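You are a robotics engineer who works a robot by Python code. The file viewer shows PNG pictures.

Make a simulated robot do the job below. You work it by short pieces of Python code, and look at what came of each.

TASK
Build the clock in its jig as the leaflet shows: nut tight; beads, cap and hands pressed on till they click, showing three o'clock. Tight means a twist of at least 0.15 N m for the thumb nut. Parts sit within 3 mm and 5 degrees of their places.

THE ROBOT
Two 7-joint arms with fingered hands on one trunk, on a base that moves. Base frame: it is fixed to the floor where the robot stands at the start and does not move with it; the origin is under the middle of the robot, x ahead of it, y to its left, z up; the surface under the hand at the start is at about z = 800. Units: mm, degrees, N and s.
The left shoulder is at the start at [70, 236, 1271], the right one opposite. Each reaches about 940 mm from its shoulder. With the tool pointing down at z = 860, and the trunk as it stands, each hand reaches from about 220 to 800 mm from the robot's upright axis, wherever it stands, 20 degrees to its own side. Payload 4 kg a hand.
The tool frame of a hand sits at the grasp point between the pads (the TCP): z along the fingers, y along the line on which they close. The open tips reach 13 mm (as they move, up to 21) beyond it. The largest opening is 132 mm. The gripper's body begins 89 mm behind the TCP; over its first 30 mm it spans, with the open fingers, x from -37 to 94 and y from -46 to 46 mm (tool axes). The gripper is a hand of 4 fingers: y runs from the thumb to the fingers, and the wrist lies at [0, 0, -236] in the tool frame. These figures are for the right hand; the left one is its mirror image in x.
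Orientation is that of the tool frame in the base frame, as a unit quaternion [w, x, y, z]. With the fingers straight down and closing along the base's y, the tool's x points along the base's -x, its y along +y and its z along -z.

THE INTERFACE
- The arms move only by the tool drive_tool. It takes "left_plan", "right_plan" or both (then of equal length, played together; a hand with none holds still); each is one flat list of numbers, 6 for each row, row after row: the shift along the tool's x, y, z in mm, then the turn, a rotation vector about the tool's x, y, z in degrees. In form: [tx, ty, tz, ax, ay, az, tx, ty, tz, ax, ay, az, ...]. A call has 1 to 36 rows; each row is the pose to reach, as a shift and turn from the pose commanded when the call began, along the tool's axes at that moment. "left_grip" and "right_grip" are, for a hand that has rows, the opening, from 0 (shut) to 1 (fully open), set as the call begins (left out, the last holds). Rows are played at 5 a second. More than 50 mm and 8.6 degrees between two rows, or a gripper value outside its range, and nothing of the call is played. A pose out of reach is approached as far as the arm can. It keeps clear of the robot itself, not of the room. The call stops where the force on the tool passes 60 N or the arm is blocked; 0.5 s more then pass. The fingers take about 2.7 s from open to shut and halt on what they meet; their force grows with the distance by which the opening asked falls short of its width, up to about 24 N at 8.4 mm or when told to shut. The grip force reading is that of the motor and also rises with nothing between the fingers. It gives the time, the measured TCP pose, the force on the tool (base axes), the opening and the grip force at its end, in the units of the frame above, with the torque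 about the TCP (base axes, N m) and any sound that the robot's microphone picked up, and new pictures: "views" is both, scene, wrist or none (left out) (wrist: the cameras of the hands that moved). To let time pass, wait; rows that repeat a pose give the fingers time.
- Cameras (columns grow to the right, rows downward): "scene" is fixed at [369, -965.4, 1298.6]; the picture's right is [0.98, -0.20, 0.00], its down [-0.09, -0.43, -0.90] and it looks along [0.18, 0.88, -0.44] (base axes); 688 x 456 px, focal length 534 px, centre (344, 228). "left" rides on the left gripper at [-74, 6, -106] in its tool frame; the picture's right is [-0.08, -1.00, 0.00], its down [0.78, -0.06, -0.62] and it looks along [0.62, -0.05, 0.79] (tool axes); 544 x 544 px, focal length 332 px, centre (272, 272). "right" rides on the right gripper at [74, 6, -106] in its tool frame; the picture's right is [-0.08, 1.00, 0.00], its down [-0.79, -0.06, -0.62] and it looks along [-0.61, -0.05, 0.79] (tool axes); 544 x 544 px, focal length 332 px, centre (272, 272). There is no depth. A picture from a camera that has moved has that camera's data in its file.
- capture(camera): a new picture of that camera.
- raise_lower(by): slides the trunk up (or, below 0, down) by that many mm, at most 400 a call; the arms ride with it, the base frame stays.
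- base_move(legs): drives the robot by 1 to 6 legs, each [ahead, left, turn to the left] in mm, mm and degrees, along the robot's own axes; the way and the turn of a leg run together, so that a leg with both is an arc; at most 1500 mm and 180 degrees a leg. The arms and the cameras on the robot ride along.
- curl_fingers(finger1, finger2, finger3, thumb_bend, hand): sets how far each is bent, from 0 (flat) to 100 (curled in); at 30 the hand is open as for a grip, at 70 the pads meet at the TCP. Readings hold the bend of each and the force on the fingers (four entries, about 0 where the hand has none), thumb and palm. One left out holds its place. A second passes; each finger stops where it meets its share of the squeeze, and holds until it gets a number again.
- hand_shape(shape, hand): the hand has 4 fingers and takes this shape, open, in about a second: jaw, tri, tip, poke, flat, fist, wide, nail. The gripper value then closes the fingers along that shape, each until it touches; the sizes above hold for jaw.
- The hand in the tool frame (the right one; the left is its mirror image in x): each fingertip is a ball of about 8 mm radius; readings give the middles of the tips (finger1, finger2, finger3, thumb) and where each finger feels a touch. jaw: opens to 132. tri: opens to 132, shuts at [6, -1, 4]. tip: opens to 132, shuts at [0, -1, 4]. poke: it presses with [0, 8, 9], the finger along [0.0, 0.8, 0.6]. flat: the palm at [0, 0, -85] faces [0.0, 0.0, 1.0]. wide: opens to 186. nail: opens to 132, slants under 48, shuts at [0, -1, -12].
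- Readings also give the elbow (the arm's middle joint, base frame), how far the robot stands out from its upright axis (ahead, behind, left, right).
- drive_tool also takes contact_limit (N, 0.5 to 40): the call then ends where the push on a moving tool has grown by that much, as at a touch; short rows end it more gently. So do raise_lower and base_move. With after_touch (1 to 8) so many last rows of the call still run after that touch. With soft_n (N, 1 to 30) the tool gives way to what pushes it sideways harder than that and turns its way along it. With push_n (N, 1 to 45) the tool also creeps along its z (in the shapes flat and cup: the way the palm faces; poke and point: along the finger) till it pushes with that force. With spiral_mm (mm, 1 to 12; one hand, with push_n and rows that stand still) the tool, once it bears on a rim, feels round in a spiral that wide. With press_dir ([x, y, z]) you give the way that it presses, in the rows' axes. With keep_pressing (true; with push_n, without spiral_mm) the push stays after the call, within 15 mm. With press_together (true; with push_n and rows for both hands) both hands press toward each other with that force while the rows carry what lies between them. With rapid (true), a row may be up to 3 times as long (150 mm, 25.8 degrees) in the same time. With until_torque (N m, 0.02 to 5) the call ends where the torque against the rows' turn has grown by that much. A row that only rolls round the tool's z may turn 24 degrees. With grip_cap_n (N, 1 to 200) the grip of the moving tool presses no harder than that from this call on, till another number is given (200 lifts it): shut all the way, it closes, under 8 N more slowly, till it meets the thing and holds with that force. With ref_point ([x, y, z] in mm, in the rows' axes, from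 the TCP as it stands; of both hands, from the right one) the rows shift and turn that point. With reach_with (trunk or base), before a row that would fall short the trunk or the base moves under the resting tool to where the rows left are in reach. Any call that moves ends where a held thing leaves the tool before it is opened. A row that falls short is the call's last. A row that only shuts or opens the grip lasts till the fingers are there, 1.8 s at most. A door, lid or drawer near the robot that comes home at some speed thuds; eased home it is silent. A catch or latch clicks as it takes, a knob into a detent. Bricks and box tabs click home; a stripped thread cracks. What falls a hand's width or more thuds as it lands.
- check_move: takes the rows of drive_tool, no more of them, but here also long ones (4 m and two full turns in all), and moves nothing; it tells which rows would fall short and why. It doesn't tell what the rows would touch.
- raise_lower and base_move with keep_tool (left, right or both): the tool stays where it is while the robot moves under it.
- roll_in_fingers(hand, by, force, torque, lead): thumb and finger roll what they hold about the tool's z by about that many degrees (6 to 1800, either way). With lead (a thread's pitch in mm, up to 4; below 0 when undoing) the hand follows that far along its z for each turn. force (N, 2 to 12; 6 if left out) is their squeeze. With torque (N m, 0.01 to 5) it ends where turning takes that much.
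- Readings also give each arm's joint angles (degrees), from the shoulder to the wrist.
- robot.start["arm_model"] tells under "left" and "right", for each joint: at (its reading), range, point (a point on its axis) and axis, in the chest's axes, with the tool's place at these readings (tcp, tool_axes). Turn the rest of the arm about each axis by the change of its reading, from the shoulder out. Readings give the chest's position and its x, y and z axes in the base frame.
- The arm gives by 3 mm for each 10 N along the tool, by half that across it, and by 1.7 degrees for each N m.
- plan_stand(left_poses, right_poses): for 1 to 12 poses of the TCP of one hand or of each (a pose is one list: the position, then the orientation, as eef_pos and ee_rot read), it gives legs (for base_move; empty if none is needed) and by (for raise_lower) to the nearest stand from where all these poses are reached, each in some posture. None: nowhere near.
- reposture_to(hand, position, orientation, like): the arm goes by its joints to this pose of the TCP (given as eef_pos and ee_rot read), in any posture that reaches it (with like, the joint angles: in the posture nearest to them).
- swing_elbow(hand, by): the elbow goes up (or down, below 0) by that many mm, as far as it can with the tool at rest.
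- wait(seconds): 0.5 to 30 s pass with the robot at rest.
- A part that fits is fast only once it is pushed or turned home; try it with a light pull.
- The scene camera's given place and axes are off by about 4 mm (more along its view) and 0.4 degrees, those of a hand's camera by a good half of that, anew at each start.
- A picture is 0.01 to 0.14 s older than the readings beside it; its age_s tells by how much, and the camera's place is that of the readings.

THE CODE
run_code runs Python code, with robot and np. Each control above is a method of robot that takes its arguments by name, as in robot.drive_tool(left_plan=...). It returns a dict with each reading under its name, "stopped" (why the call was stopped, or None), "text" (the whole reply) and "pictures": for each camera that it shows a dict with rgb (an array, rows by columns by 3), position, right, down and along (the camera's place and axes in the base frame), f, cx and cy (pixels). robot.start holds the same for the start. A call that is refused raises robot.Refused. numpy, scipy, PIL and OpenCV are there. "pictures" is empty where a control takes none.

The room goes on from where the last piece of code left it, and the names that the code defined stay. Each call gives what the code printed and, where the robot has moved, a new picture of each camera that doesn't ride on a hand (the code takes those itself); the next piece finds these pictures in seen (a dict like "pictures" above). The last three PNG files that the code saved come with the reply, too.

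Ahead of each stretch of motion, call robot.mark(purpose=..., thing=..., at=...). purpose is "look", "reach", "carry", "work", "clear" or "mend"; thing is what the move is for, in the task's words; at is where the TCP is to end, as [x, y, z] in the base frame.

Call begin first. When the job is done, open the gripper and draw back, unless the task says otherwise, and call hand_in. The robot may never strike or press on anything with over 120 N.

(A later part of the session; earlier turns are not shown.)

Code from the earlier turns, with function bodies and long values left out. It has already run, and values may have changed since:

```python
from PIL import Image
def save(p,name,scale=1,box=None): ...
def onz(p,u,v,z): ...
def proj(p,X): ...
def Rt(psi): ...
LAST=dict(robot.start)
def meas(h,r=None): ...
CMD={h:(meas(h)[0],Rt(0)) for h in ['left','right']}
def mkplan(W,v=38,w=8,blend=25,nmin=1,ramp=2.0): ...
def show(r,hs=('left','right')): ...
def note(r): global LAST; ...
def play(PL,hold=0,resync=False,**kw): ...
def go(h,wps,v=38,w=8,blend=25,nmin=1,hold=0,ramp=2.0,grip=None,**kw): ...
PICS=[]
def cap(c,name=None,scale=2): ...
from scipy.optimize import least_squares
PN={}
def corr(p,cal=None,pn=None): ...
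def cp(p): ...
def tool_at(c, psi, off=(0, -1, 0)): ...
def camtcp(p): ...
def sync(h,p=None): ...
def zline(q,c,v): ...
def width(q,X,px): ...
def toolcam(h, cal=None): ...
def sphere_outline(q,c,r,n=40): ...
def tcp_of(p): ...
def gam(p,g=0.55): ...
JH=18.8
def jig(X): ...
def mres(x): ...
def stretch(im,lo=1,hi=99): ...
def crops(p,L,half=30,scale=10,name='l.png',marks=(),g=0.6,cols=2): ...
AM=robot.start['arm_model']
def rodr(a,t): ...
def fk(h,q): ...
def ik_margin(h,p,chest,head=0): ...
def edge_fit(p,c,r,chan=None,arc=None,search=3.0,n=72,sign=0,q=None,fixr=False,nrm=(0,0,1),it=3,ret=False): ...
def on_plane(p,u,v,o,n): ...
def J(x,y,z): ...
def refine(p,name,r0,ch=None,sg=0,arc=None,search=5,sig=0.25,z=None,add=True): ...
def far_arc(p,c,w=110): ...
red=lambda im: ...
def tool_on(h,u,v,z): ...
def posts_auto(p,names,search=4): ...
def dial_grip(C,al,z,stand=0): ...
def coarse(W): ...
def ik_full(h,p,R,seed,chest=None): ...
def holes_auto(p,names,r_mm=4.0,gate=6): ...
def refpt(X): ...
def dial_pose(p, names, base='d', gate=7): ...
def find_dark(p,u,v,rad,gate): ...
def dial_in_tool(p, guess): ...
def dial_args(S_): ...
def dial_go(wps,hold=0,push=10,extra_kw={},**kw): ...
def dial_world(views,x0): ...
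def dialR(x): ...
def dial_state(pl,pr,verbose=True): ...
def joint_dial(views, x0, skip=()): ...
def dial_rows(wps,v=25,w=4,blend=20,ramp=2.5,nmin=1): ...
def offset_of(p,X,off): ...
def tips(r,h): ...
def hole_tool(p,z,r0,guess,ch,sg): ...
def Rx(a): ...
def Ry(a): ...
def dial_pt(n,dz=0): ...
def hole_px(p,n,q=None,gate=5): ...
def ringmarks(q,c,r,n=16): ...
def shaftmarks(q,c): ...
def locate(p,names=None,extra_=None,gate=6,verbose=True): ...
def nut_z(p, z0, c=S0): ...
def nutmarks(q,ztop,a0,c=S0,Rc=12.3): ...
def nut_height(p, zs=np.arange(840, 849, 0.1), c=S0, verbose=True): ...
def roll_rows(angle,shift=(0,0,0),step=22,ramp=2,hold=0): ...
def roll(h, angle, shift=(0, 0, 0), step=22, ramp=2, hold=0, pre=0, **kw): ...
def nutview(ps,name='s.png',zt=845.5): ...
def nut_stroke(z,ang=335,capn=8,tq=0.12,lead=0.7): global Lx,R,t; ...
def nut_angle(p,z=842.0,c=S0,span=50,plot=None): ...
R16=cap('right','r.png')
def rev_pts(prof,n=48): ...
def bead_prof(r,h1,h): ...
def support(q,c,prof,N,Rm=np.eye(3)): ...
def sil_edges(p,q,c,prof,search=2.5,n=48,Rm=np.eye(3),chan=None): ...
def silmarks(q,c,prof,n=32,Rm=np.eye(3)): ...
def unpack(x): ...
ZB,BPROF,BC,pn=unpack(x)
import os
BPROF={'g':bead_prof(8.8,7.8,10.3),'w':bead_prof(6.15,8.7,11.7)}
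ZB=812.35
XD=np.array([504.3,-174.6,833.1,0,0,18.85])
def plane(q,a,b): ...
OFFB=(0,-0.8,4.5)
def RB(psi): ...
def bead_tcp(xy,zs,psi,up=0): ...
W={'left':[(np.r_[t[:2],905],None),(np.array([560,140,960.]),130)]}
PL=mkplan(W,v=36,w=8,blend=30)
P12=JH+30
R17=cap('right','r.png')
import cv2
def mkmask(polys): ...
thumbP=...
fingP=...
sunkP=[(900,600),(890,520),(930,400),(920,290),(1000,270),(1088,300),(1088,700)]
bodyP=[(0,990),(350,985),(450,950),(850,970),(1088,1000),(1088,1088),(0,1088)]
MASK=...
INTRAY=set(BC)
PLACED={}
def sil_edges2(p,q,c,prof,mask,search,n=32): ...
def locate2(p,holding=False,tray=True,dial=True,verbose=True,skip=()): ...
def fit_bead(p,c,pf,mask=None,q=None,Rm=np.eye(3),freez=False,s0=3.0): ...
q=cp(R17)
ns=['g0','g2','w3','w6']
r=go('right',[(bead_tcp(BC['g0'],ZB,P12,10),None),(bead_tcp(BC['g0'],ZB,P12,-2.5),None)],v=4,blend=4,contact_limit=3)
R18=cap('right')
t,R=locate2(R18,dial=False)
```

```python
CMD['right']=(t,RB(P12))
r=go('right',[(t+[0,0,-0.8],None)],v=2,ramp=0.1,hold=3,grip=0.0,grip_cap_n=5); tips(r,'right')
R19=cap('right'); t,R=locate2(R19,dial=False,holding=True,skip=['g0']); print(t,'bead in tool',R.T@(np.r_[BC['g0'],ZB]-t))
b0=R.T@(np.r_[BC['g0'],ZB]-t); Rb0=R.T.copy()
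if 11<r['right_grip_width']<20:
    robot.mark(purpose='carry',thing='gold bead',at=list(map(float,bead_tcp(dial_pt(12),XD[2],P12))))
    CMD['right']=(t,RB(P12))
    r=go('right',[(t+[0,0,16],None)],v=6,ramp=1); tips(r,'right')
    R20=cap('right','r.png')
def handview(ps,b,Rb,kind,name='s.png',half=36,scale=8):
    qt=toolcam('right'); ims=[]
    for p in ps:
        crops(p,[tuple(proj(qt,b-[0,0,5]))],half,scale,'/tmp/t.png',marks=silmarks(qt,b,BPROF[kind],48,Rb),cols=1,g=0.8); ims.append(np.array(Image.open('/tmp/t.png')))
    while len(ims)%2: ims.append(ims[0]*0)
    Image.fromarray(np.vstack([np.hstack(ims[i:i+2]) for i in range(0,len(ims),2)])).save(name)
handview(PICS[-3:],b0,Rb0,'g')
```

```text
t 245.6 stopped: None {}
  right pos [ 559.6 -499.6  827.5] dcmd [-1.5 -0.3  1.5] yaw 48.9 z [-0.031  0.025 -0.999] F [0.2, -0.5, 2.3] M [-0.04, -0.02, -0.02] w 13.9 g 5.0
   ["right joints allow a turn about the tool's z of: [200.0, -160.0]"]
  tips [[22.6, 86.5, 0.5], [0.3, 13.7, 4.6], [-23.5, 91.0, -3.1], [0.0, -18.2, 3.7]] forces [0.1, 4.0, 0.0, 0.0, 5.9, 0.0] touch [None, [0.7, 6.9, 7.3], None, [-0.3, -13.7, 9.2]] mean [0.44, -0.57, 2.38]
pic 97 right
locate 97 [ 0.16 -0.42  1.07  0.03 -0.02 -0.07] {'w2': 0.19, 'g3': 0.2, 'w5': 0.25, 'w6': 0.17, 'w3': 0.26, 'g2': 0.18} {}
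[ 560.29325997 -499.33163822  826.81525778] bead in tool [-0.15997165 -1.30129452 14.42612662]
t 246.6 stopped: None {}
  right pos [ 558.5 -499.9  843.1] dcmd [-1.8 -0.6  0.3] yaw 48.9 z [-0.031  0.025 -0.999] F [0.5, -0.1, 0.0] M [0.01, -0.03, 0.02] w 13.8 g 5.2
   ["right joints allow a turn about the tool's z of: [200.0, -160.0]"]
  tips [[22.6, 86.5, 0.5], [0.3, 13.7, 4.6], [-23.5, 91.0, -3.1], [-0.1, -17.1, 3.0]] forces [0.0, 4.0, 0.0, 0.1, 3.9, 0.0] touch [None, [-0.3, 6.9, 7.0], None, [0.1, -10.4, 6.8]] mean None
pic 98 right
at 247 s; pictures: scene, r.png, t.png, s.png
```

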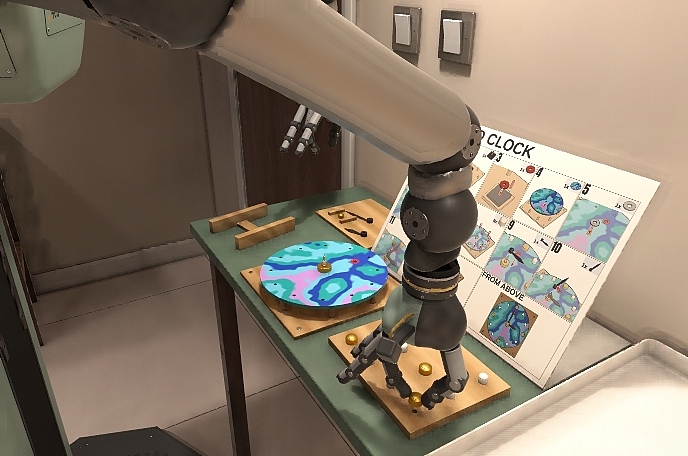

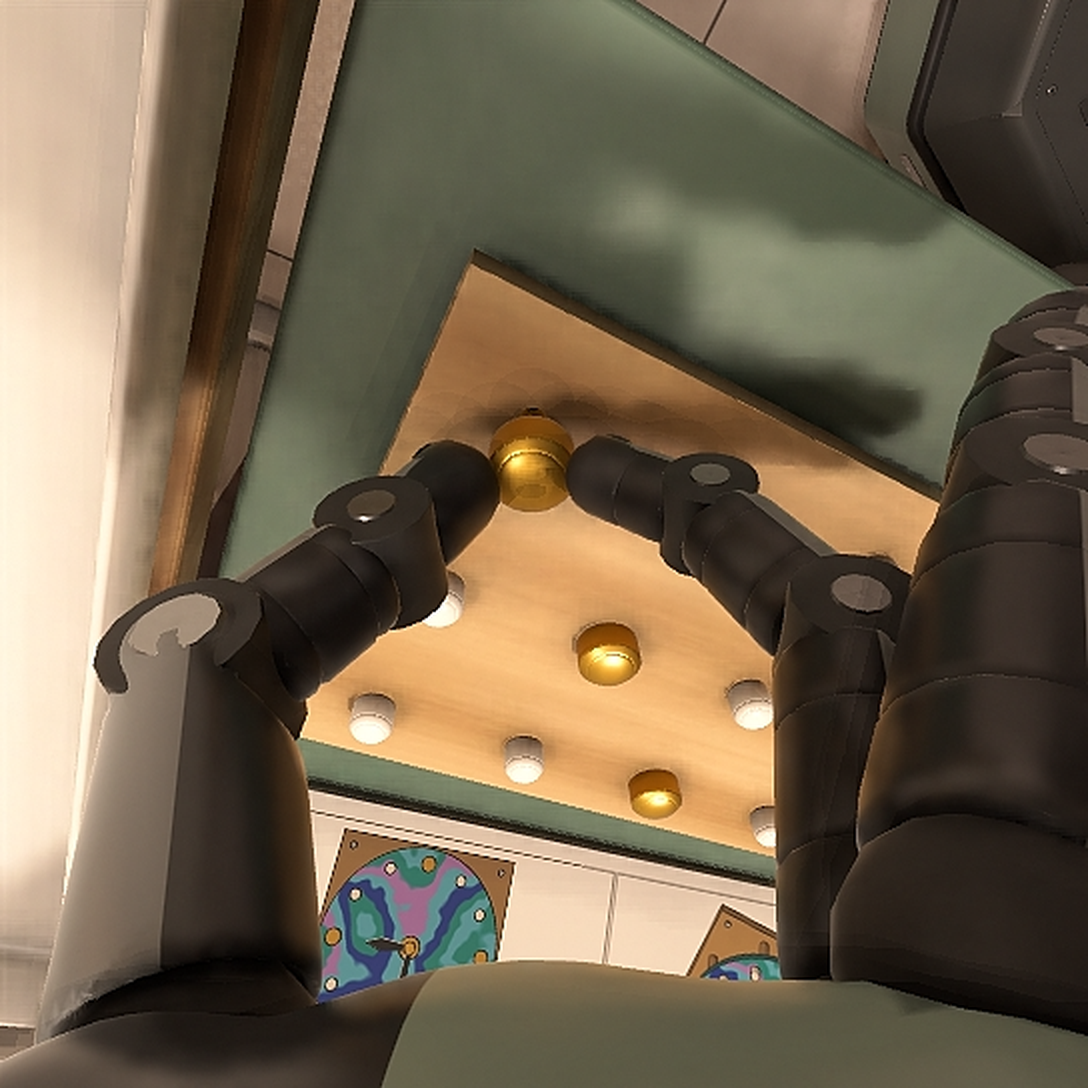

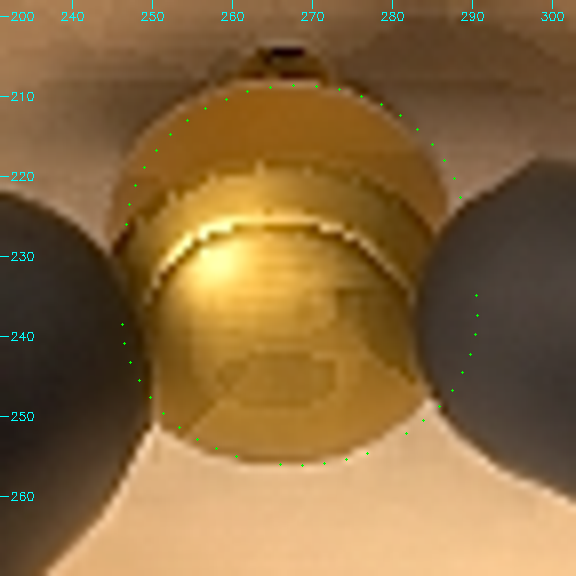

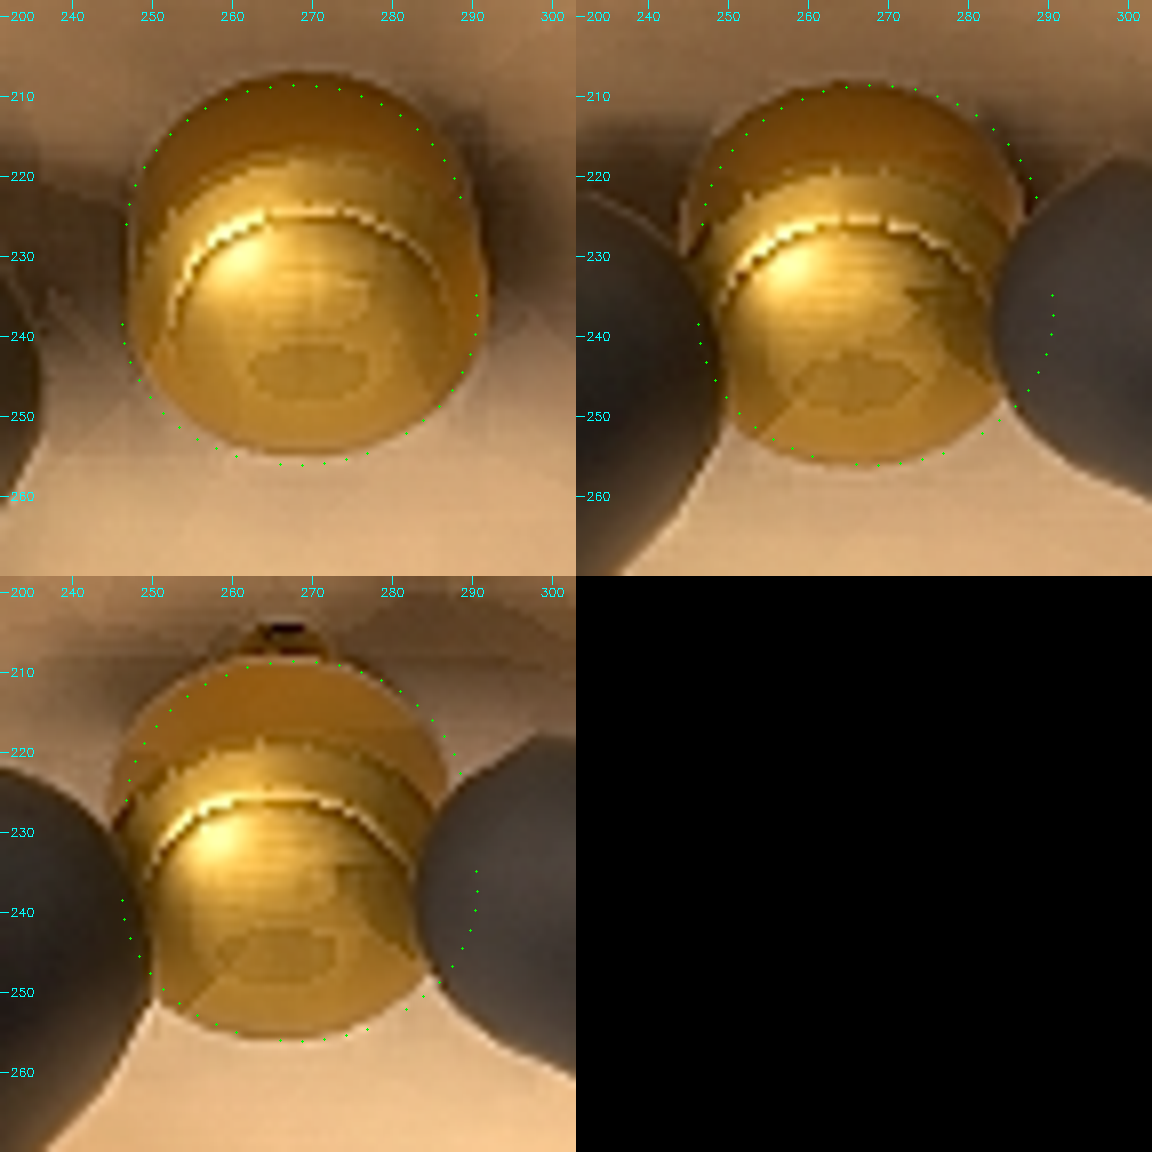

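```python
def inhand(p,b,Rb,kind,verbose=True):
    qt=toolcam('right'); c=np.array(b,float); pf=BPROF[kind]
    for sr_ in (3.5,1.8,1.3):
        N,s=sil_edges(p,qt,c,pf,sr_,96,Rb)
        lim=(0.55,0.75) if kind=='g' else (0.7,0.88)
        ok=(N[:,1]<-lim[0])|(N[:,1]>lim[1]); N,s=N[ok],s[ok]
        so=least_squares(lambda x:support(qt,c+Rb@np.r_[x,0],pf,N,Rb)[0]-s,np.zeros(2),loss='soft_l1',f_scale=0.3); c=c+Rb@np.r_[so.x,0]
    if verbose: print('inhand',p['id'],c.round(2),'res',round(float(np.median(np.abs(so.fun))),2),len(s),'near/far',round(float(np.median(so.fun[N[:,1]<0])),2),round(float(np.median(so.fun[N[:,1]>0])),2))
    return c
for p in (R18,R19,R20): b1=inhand(p,b0,Rb0,'g')
t,R=locate2(R20,dial=False,holding=True,skip=['g0']); INTRAY.discard('g0')
CMD['right']=(t,RB(P12))
H=dial_pt(12); Rh=RB(P12)
def over(H,b,Rh,up): return H+[0,0,up]-Rh@b
r=go('right',[(np.r_[t[:2],885],None),(over(H,b1,Rh,38),None),(over(H,b1,Rh,14),None)],v=26,blend=22); tips(r,'right')
R21=cap('right','r.png'); t,R=locate2(R21,holding=True,tray=False); b2=inhand(R21,b1,Rb0,'g'); print('bead - hole',t+R@b2-H)
handview([R20,R21],b2,Rb0,'g')
```

```text
inhand 96 [ 0.43 -0.87 14.45] res 0.21 51 near/far -0.19 -0.39
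inhand 97 [ 0.   -2.32 14.39] res 0.31 50 near/far -0.21 -0.39
inhand 98 [ 0.22 -2.21 14.39] res 0.39 50 near/far -0.27 -0.57
locate 98 [ 0.05 -0.27 -0.16  0.02 -0.01 -0.07] {'g3': 0.22, 'w5': 0.2, 'w6': 0.22, 'w3': 0.2, 'g2': 0.23} {}
t 249.5 stopped: stopped in row 13 (right hand): the held thing left the tool; the commanded pose is now the measured one {}
  right pos [ 575.4 -283.1  886. ] dcmd [0. 0. 0.] yaw 48.9 z [-0.033  0.024 -0.999] F [0.6, 0.1, -0.5] M [-0.03, -0.01, 0.0] w 1.4 g 0.0
   ["right joints allow a turn about the tool's z of: [170.0, -190.0]", 'stopped in row 13 (right hand): the held thing left the tool; the commanded pose is now the measured one']
  tips [[23.1, 101.2, -10.5], [0.0, 6.6, 4.8], [-22.5, 101.8, -11.7], [0.7, -11.7, 4.4]] forces [0.1, 0.0, 0.1, 0.0, 0.0, 0.1] touch None mean None
pic 99 right
locate 99 [-0.18  0.38 -0.25 -0.01  0.01 -0.04] {} {3: 0.1, 4: 0.1}
inhand 99 [-0.24 -3.14 14.36] res 0.47 38 near/far -0.05 -0.04
bead - hole [ -13.32973447 -139.79011721   36.24580669]
at 250 s; pictures: scene, r.png, t.png, s.png
```

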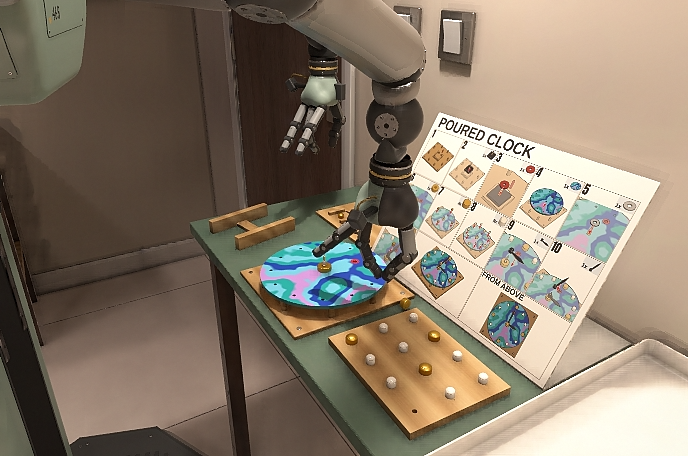

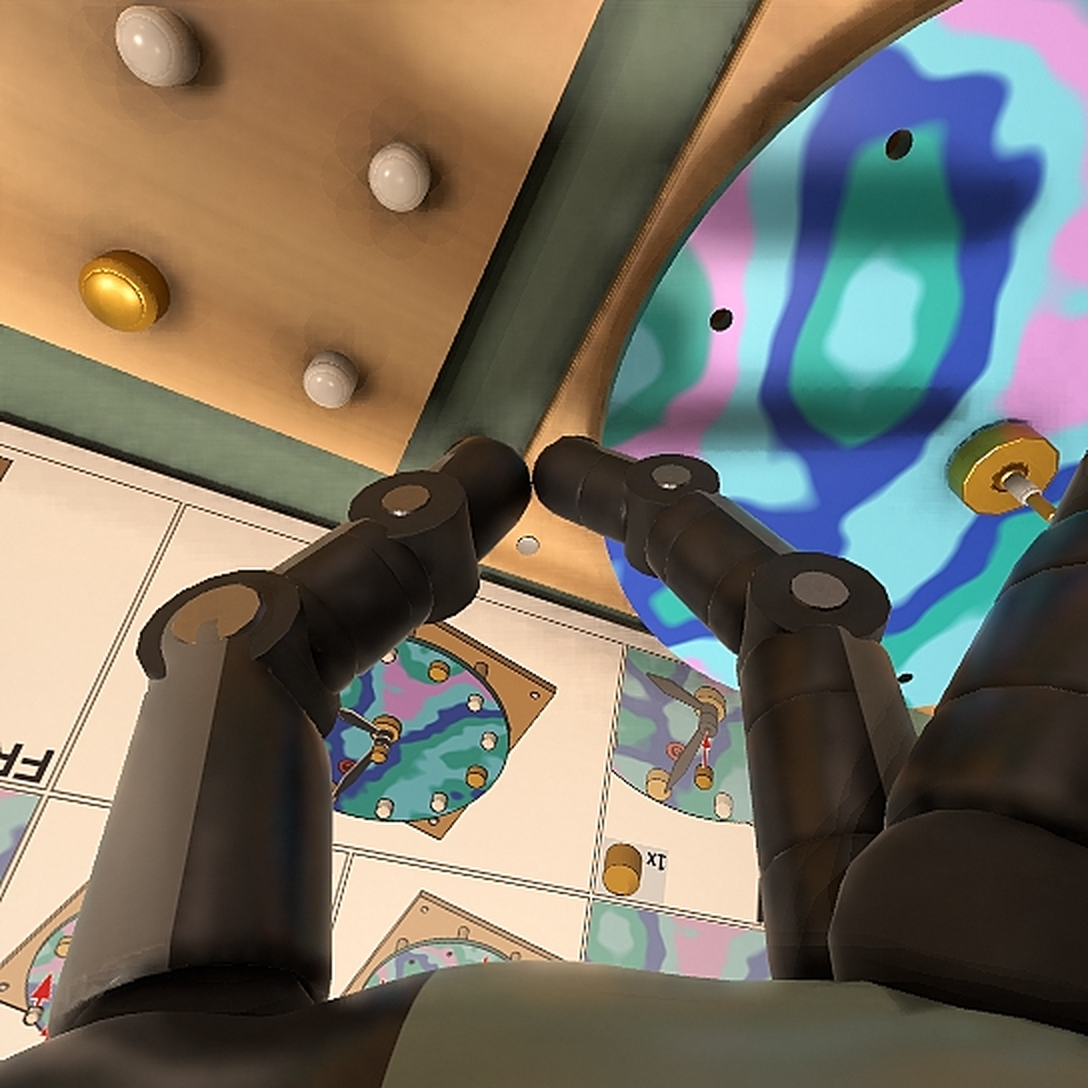

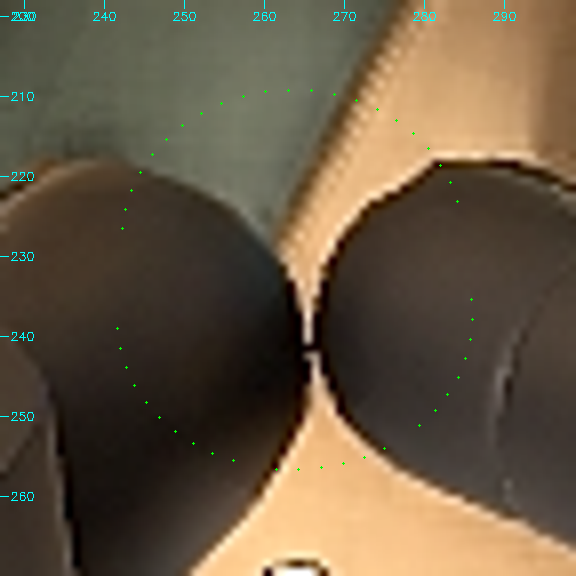

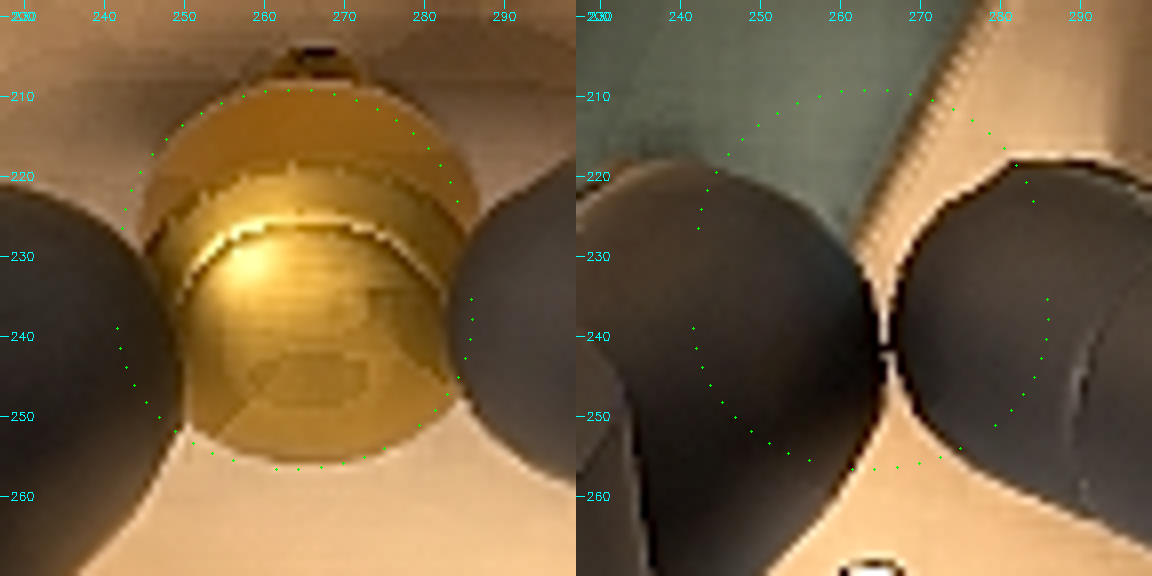

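```python
S6=cap('scene'); R22=cap('right','r.png')
crops(S6,[(405,302)],30,16,'s.png',cols=1,g=0.9)
print(jig(onz(cp(S6),405,302.5,807)), onz(cp(S6),405,302.5,807), LAST['text'][-600:])
print(proj(cp(R22),onz(cp(S6),405,302.5,807))*2)
```

```text
pic 100 scene
pic 101 right
[  85.67 -121.25  807.  ] [ 624.06250197 -261.97757312  807.        ] .1, 101.2, -10.5], [0.0, 6.6, 4.8], [-22.5, 101.8, -11.7], [0.7, -11.7, 4.4]]
right_joint angles: [89.2, 29.7, -112.8, 85.5, -66.7, 3.2, 7.2]
right_elbow: [404.8, -479.7, 1313.6]
right joints allow a turn about the tool's z of: [170.0, -190.0]
trunk travel left (down, up): [-807.0, 133.0]
robot x, y, heading: [19.9, -102.2, 0.2]
stands out: [618.0, 288.0, 517.0, 465.0]
chest position: [25.4, -100.9, 1325.9]
chest axes: [[1.0, 0.0001, -0.0038], [-0.0001, 1.0, 0.0008], [0.0038, -0.0008, 1.0]]
stopped in row 13 (right hand): the held thing left the tool; the commanded pose is now the measured one
[475.07972616 491.88201111]
at 250 s; pictures: r.png, s.png
```

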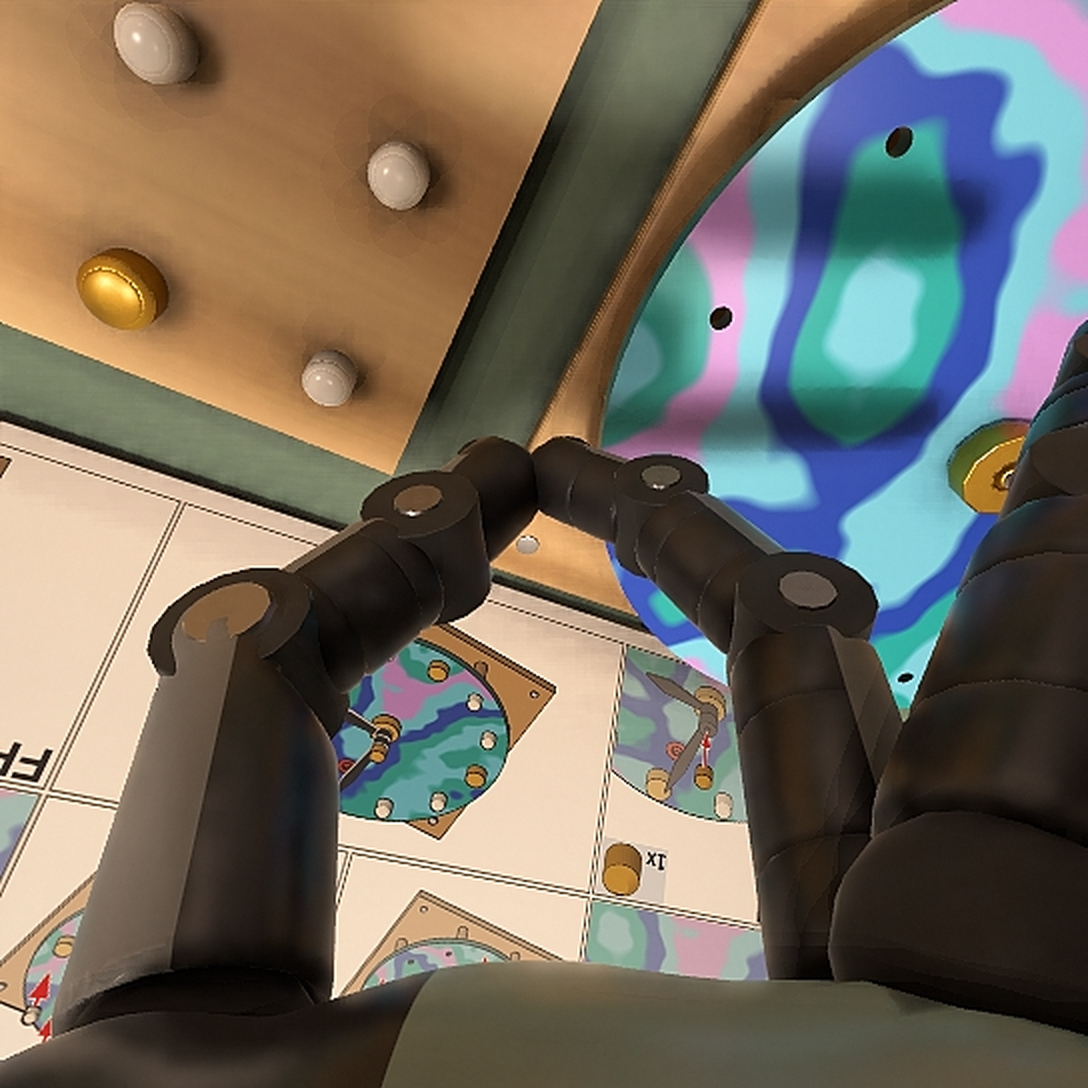

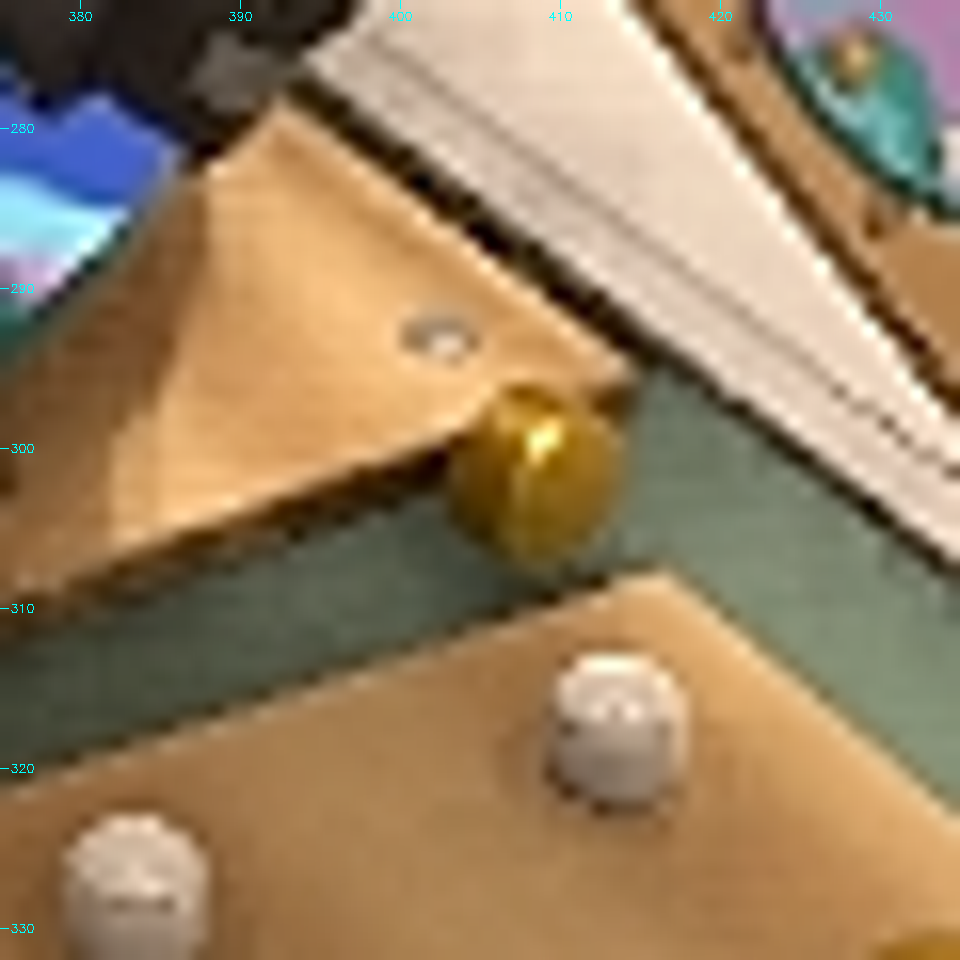

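```python
robot.mark(purpose='mend',thing='gold bead',at=[575.4,-283.1,886.0])
r=note(robot.hand_shape(shape='nail',hand='right')); show(r,['right']); tips(r,'right')
R23=cap('right','r.png'); t,R=locate2(R23); S7=cap('scene'); L60=cap('left')
X=onz(cp(S7),408,302,808.8); print(X,jig(X))
ims=[]
for p,h_ in ((R23,30),(S7,20),(L60,20),(S6,20)):
    u,v=proj(cp(p),X); print(u,v)
    if not(20<u<p['rgb'].shape[1]-20 and 20<v<p['rgb'].shape[0]-20): u,v=200,200
    crops(p,[(u,v)],h_,600//(2*h_),'/tmp/t.png',cols=1,g=0.8); ims.append(np.array(Image.open('/tmp/t.png')))
Image.fromarray(np.vstack([np.hstack(ims[:2]),np.hstack(ims[2:])])).save('s.png'); os.remove('/tmp/t.png')
```

```text
t 251.1 stopped: None {}
  right pos [ 576.5 -283.7  883.8] dcmd [ 1.1 -0.6 -2.2] yaw 48.9 z [-0.032  0.023 -0.999] F [-0.1, 0.6, -1.0] M [-0.02, -0.01, 0.03] w 132.2 g 0.0
  tips [[23.2, 103.0, -12.0], [-0.6, 69.8, 7.3], [-23.4, 101.4, -9.5], [-0.2, -69.6, 5.9]] forces [0.1, 0.0, 0.0, 0.0, 0.0, 0.1] touch None mean None
pic 102 right
locate 102 [-0.08  1.05 -0.48 -0.    0.   -0.2 ] {'w4': 0.51, 'g3': 0.28, 'w3': 0.51, 'w7': 0.32} {3: 0.2, 4: 0.1}
pic 103 scene
pic 104 left
[ 628.43264271 -264.1433723   808.8       ] [  89.1  -124.71  808.8 ]
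230.85293323201438 247.7712032428175
408.0 301.9999999999999
104.51322720617179 388.38318712744405
408.0 301.9999999999999
at 251 s; pictures: scene, r.png, s.png
```

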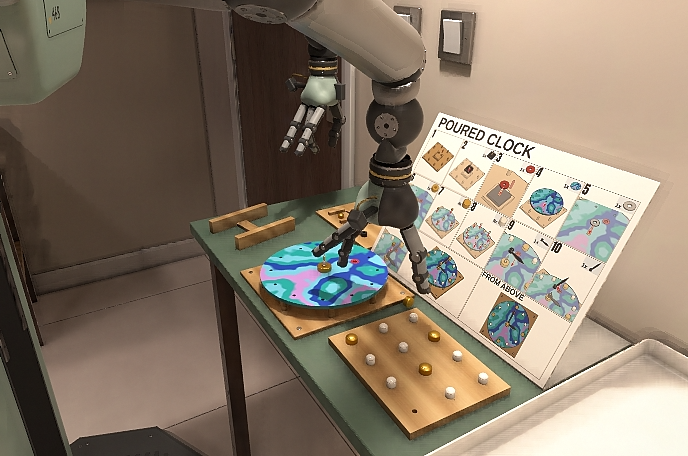

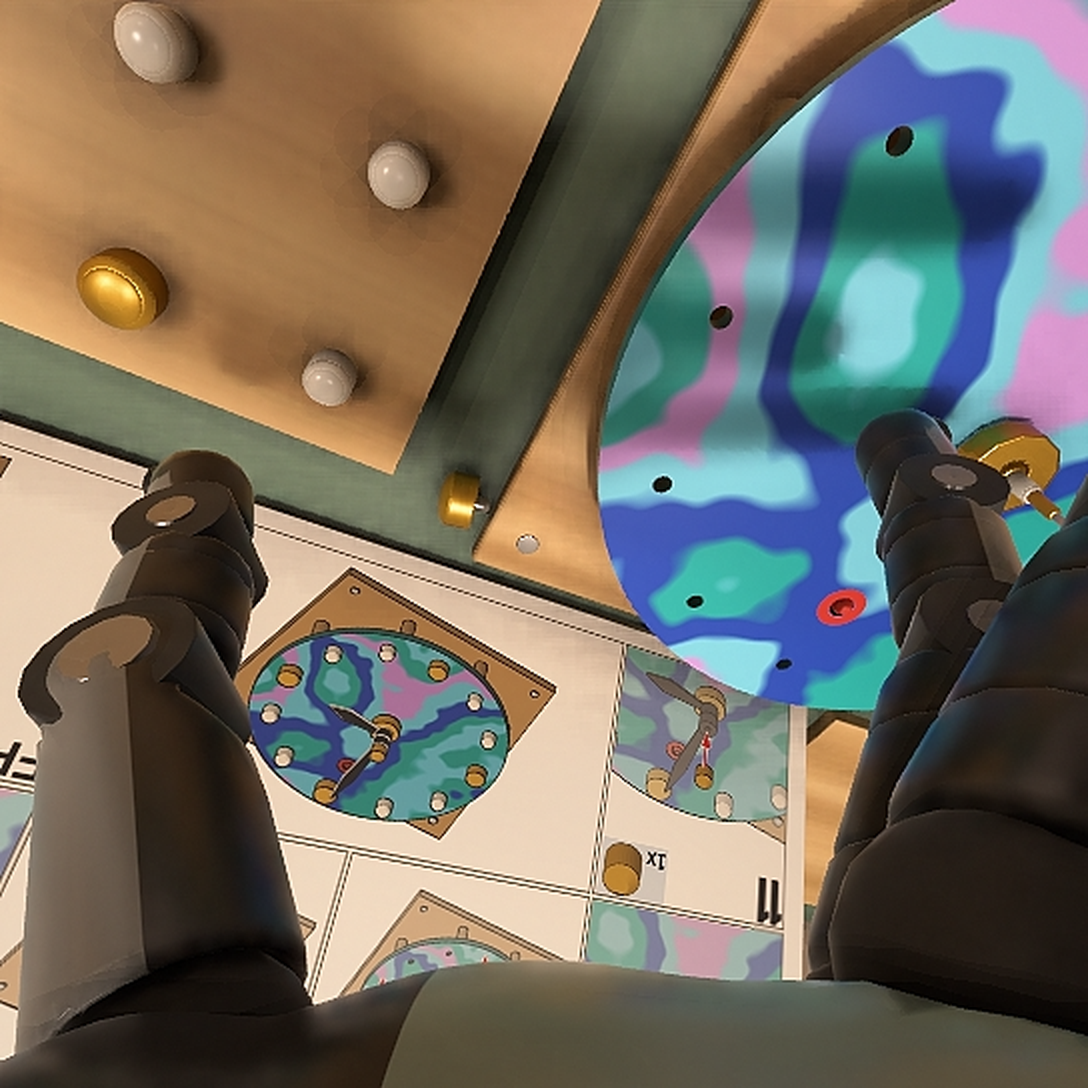

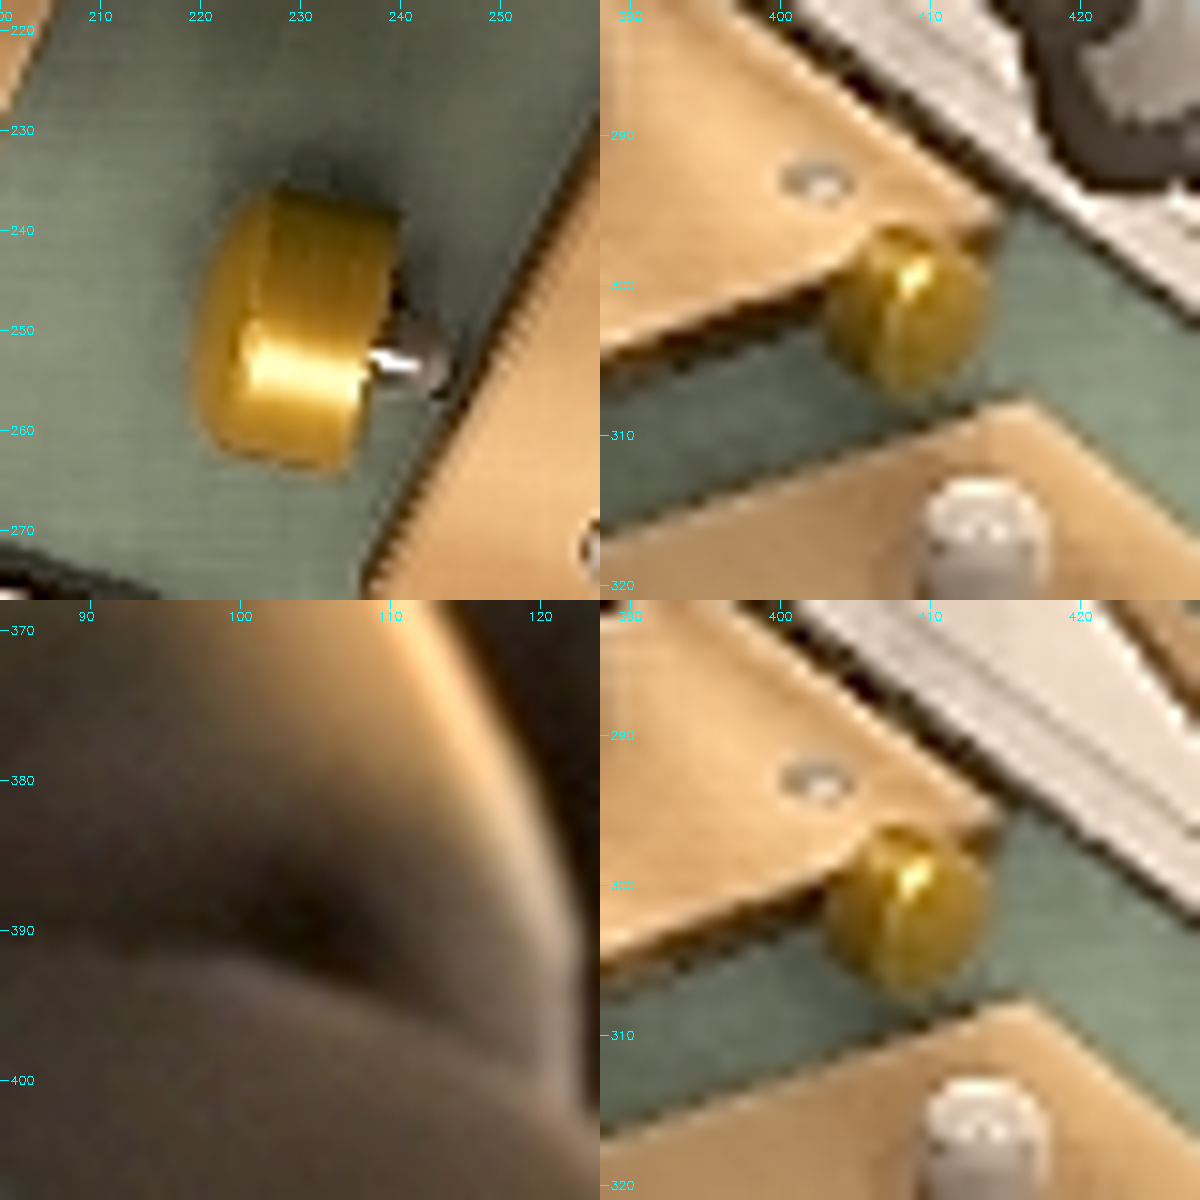

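```python
def axR(h,el=0):
    # bead frame: z from pin to dome, pin heading h
    z=-np.array([np.cos(np.radians(h))*np.cos(np.radians(el)),np.sin(np.radians(h))*np.cos(np.radians(el)),np.sin(np.radians(el))]); x=np.cross([0,0,1.],z); x/=np.linalg.norm(x)
    return np.c_[x,np.cross(z,x),z]
gp=lambda r,h1,h:[(r,0),(r,h1)]+[(0.78*r*np.cos(a),h1+(h-h1)*np.sin(a)) for a in np.linspace(0,1.57,7)]
x=np.r_[onz(cp(R23),238,251.5,808.8),JH+110,8.7,8,10.5]
for sr_ in (3,2,1.3):
    E=[(p,*sil_edges(p,cp(p),x[:3],gp(*x[4:]),sr_ if p is R23 else 1.5,48,axR(x[3]))) for p in (R23,S7)]
    so=least_squares(lambda x:np.concatenate([(support(cp(p),x[:3],gp(*x[4:]),N,axR(x[3]))[0]-s)*(1 if p is R23 else .5) for p,N,s in E]+[[(x[2]-800.2-x[4])*3]]),x,loss='soft_l1',f_scale=0.3); x=so.x
print(x.round(2),jig(x[:3]),x[3]-JH)
LB=x.copy(); q=cp(R23); A=axR(x[3])
mk=silmarks(q,x[:3],gp(*x[4:]),48,A)+[tuple(proj(q,x[:3]-A[:,2]*k+A[:,0]*s_)) for k in (2,4,6) for s_ in (-2,0,2)]
crops(R23,[(232,250)],22,24,'s.png',marks=mk,cols=1,g=0.7)
for nm,(u,v),z in [('tray corner',(395,473),812.35),('jig corner',(474,556),806),('jig edge',(598,320),806),('leaflet',(0,417),800),('leaflet',(440,560),800)]: print(nm,jig(onz(q,u/2,v/2,z)).round(1))
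print(robot.start['arm_model']['right']['range'])
```

```text
[ 626.65 -258.38  808.57  128.74    8.58    8.85    9.22] [  89.28 -118.68  808.57] 109.939334668576
tray corner [  87.6 -147.1  812.4]
jig corner [ 112.9 -110.8  806. ]
jig edge [  20.7 -111.4  806. ]
leaflet [ 126.4 -261.1  800. ]
leaflet [ 124.3 -119.8  800. ]
[[-66.0, 170.0], [-23.0, 147.0], [-147.0, 147.0], [2.0, 144.0], [-84.0, 84.0], [-115.0, 115.0], [-172.0, 172.0]]
at 251 s; pictures: s.png
```

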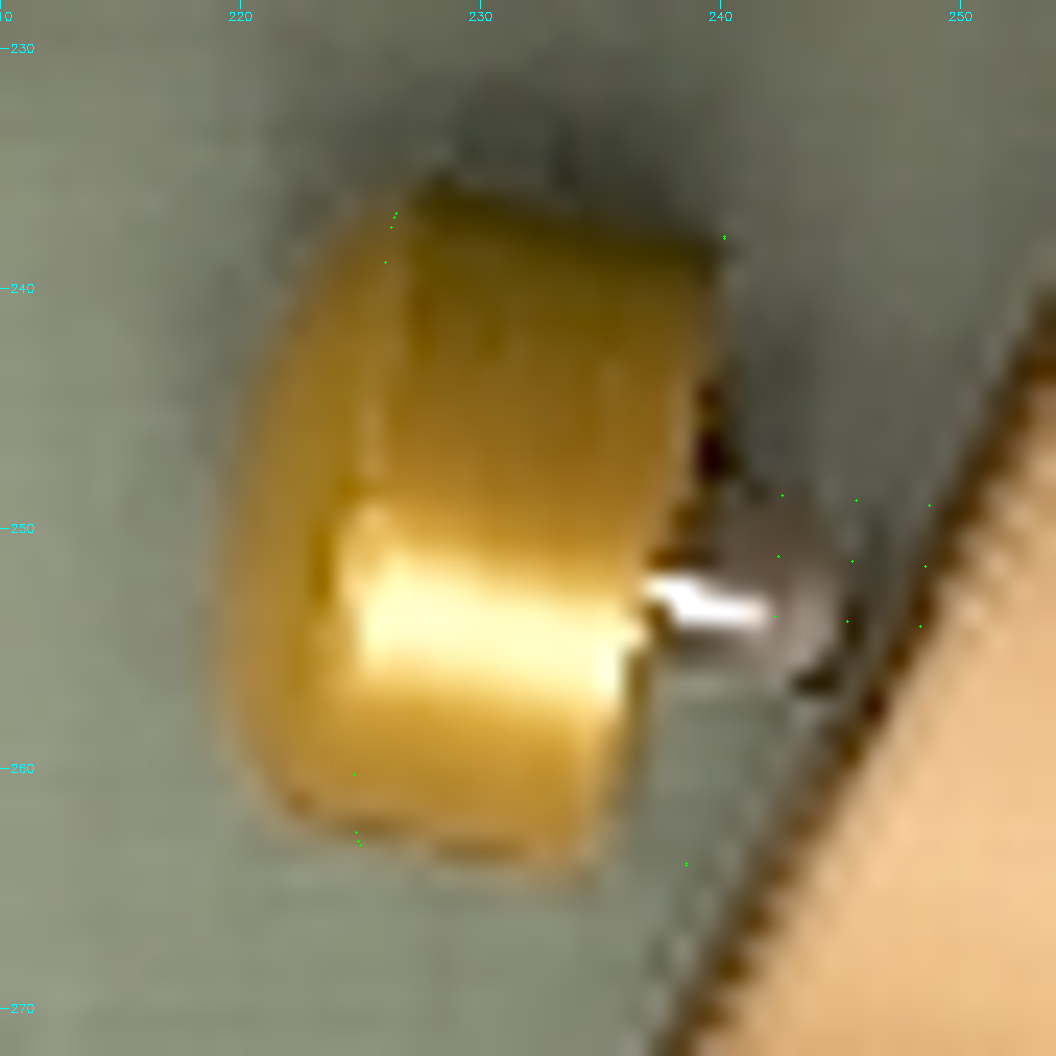

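```python
q=cp(R23); ZT=800.2
def model(x):
    c=np.r_[x[:2],ZT+8.8]; A=axR(x[2]); out=[]
    for zz in (0,x[3]):
        cc=c+A[:,2]*zz; v=cc-q['position']; w=np.cross(A[:,2],v); w/=np.linalg.norm(w)
        P=proj(q,[cc+8.8*w,cc-8.8*w]); out+=list(P[np.argsort(P[:,1])])
    out.append(proj(q,c-A[:,2]*x[4])); return np.array(out)
obs=np.array([(240.0,238.0),(234.7,264.7),(227.3,235.5),(222,262.2),(245.5,253.5)])
so=least_squares(lambda x:(model(x)-obs).ravel(),[627,-260,130,8,5]); x=so.x; print(x.round(2),so.fun.round(1),jig(np.r_[x[:2],0]),x[2]-JH)
LBc=np.r_[x[:2],ZT+8.8]; LBh=x[2]; A=axR(LBh); LBm=LBc+A[:,2]*4; print('mid',LBm,jig(LBm),'pin tip',jig(LBc-A[:,2]*5.3))
def ringR(q,c,A,r,n=24): return [tuple(v) for v in proj(q,[c+r*(np.cos(a)*A[:,0]+np.sin(a)*A[:,1]) for a in np.linspace(0,6.283,n,endpoint=False)])]
crops(R23,[(232,250)],22,12,'/tmp/a.png',marks=ringR(q,LBc,A,8.8)+ringR(q,LBc+A[:,2]*8,A,8.8),cols=1,g=0.7)
crops(S7,[(408,302)],11,24,'/tmp/b.png',marks=ringR(cp(S7),LBc,A,8.8)+ringR(cp(S7),LBc+A[:,2]*8,A,8.8),cols=1,g=0.7)
Image.fromarray(np.hstack([np.array(Image.open(f)) for f in ('/tmp/a.png','/tmp/b.png')])).save('s.png'); os.remove('/tmp/a.png'); os.remove('/tmp/b.png')
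```

```text
[ 627.66 -259.26  119.1     8.38    5.52] [-0.   0.3 -0.1 -0.   0.   0.1 -0.  -0.1  0.1 -0.3] [  89.95 -119.83    0.  ] 100.29592889261973
mid [ 629.60328339 -262.7547033   809.        ] [  90.66 -123.77  809.  ] pin tip [  89.   -114.62  809.  ]
at 251 s; pictures: s.png
```

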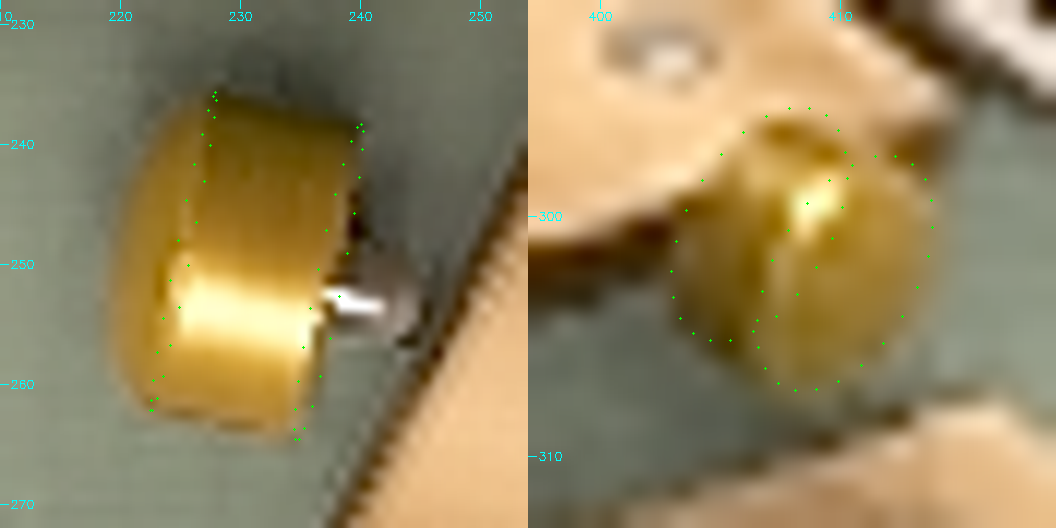

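```python
j0=LAST['right_joint angles']
def track(h,poses,seed):
    qv=np.array(seed,float); worst=0; rg=np.array(AM[h]['range']); mm=999
    for p_,R_ in poses:
        qv,e=ik_full(h,p_,R_,qv); worst=max(worst,e); mm=min(mm,np.minimum(qv-rg[:,0],rg[:,1]-qv).min())
    return qv.round(0),round(worst,1),round(mm)
for n,hs in ((6,(-40,-20,0,20)),(3,(50,70,90)),(9,(-110,-90,-70,-50))):
    for hd in hs:
        for th in (60,75):
            psi=JH+hd+180; psi=psi-360 if psi>230 else psi
            H=dial_pt(n)+[0,0,8]
            poses=[(LBm+(H-LBm)*s+[0,0,80*np.sin(np.pi*s)],Rt(119+(psi-119)*s)@Ry(th*s)) for s in np.linspace(0,1,8)]
            print(n,hd,th,round(psi),track('right',poses,[89,30,-113,85,-67,3,78]))
```

```text
6 -40 60 159 (array([  72.,  -36., -161.,  103., -100.,  -32.,   12.]), np.float64(3.6), -16)
6 -40 75 159 (array([  59.,  -40., -172.,   89., -110.,  -28.,   16.]), np.float64(11.1), -26)
6 -20 60 179 (array([  70.,  -35., -169.,  111., -105.,  -49.,   17.]), np.float64(11.1), -22)
6 -20 75 179 (array([  59.,  -38., -178.,  100., -114.,  -42.,   23.]), np.float64(26.4), -31)
6 0 60 199 (array([  69.,   10., -146.,  118.,  -77., -106.,  -60.]), np.float64(0.4), 1)
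6 0 75 199 (array([  62.,  -36., -181.,  107., -115.,  -57.,   24.]), np.float64(54.1), -34)
6 20 60 219 (array([  76.,   29., -170.,  117.,   69.,  -34., -202.]), np.float64(19.5), -30)
6 20 75 219 (array([  65.,    6., -162.,  104.,  -85., -131.,  -41.]), np.float64(3.0), -16)
3 50 60 -111 (array([ 22.,  55., -53.,  91., -31.,  18., 122.]), np.float64(2.0), -9)
3 50 75 -111 (array([ 17.,  50., -50.,  81., -26.,  37., 117.]), np.float64(8.8), -20)
3 70 60 -91 (array([ 53.,  51., -89.,  76., -32.,  41., 118.]), np.float64(4.2), -15)
3 70 75 -91 (array([ 47.,  46., -86.,  63., -27.,  60., 114.]), np.float64(9.5), -26)
3 90 60 -71 (array([  68.,   35., -110.,   55.,  -43.,   62.,  101.]), np.float64(6.8), -18)
3 90 75 -71 (array([  61.,   30., -116.,   40.,  -14.,   86.,  120.]), np.float64(14.9), -28)
9 -110 60 89 (array([  62.,  -46., -162.,   21.,  -98.,   19.,  -24.]), np.float64(47.1), -23)
9 -110 75 89 (array([  56.,  -47., -165.,   18., -103.,   11.,  -26.]), np.float64(80.2), -24)
9 -90 60 109 (array([  52.,  -46., -148.,   13., -101.,  -15.,  -35.]), np.float64(21.4), -23)
9 -90 75 109 (array([  44.,  -48., -158.,    8., -103.,  -20.,  -35.]), np.float64(50.8), -25)
9 -70 60 129 (array([  60.,  -41., -146.,   40., -101.,  -22.,  -26.]), np.float64(3.0), -18)
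9 -70 75 129 (array([  37.,  -36.,  -78.,    8.,  -78., -122.,  -63.]), np.float64(3.3), -18)
9 -50 60 149 (array([  69.,  -38., -147.,   69.,  -98.,  -29.,  -18.]), np.float64(2.0), -15)
9 -50 75 149 (array([  49.,  -42., -160.,   43., -107.,  -39.,  -20.]), np.float64(3.9), -23)
at 251 s; pictures: none, as the robot has not moved
```

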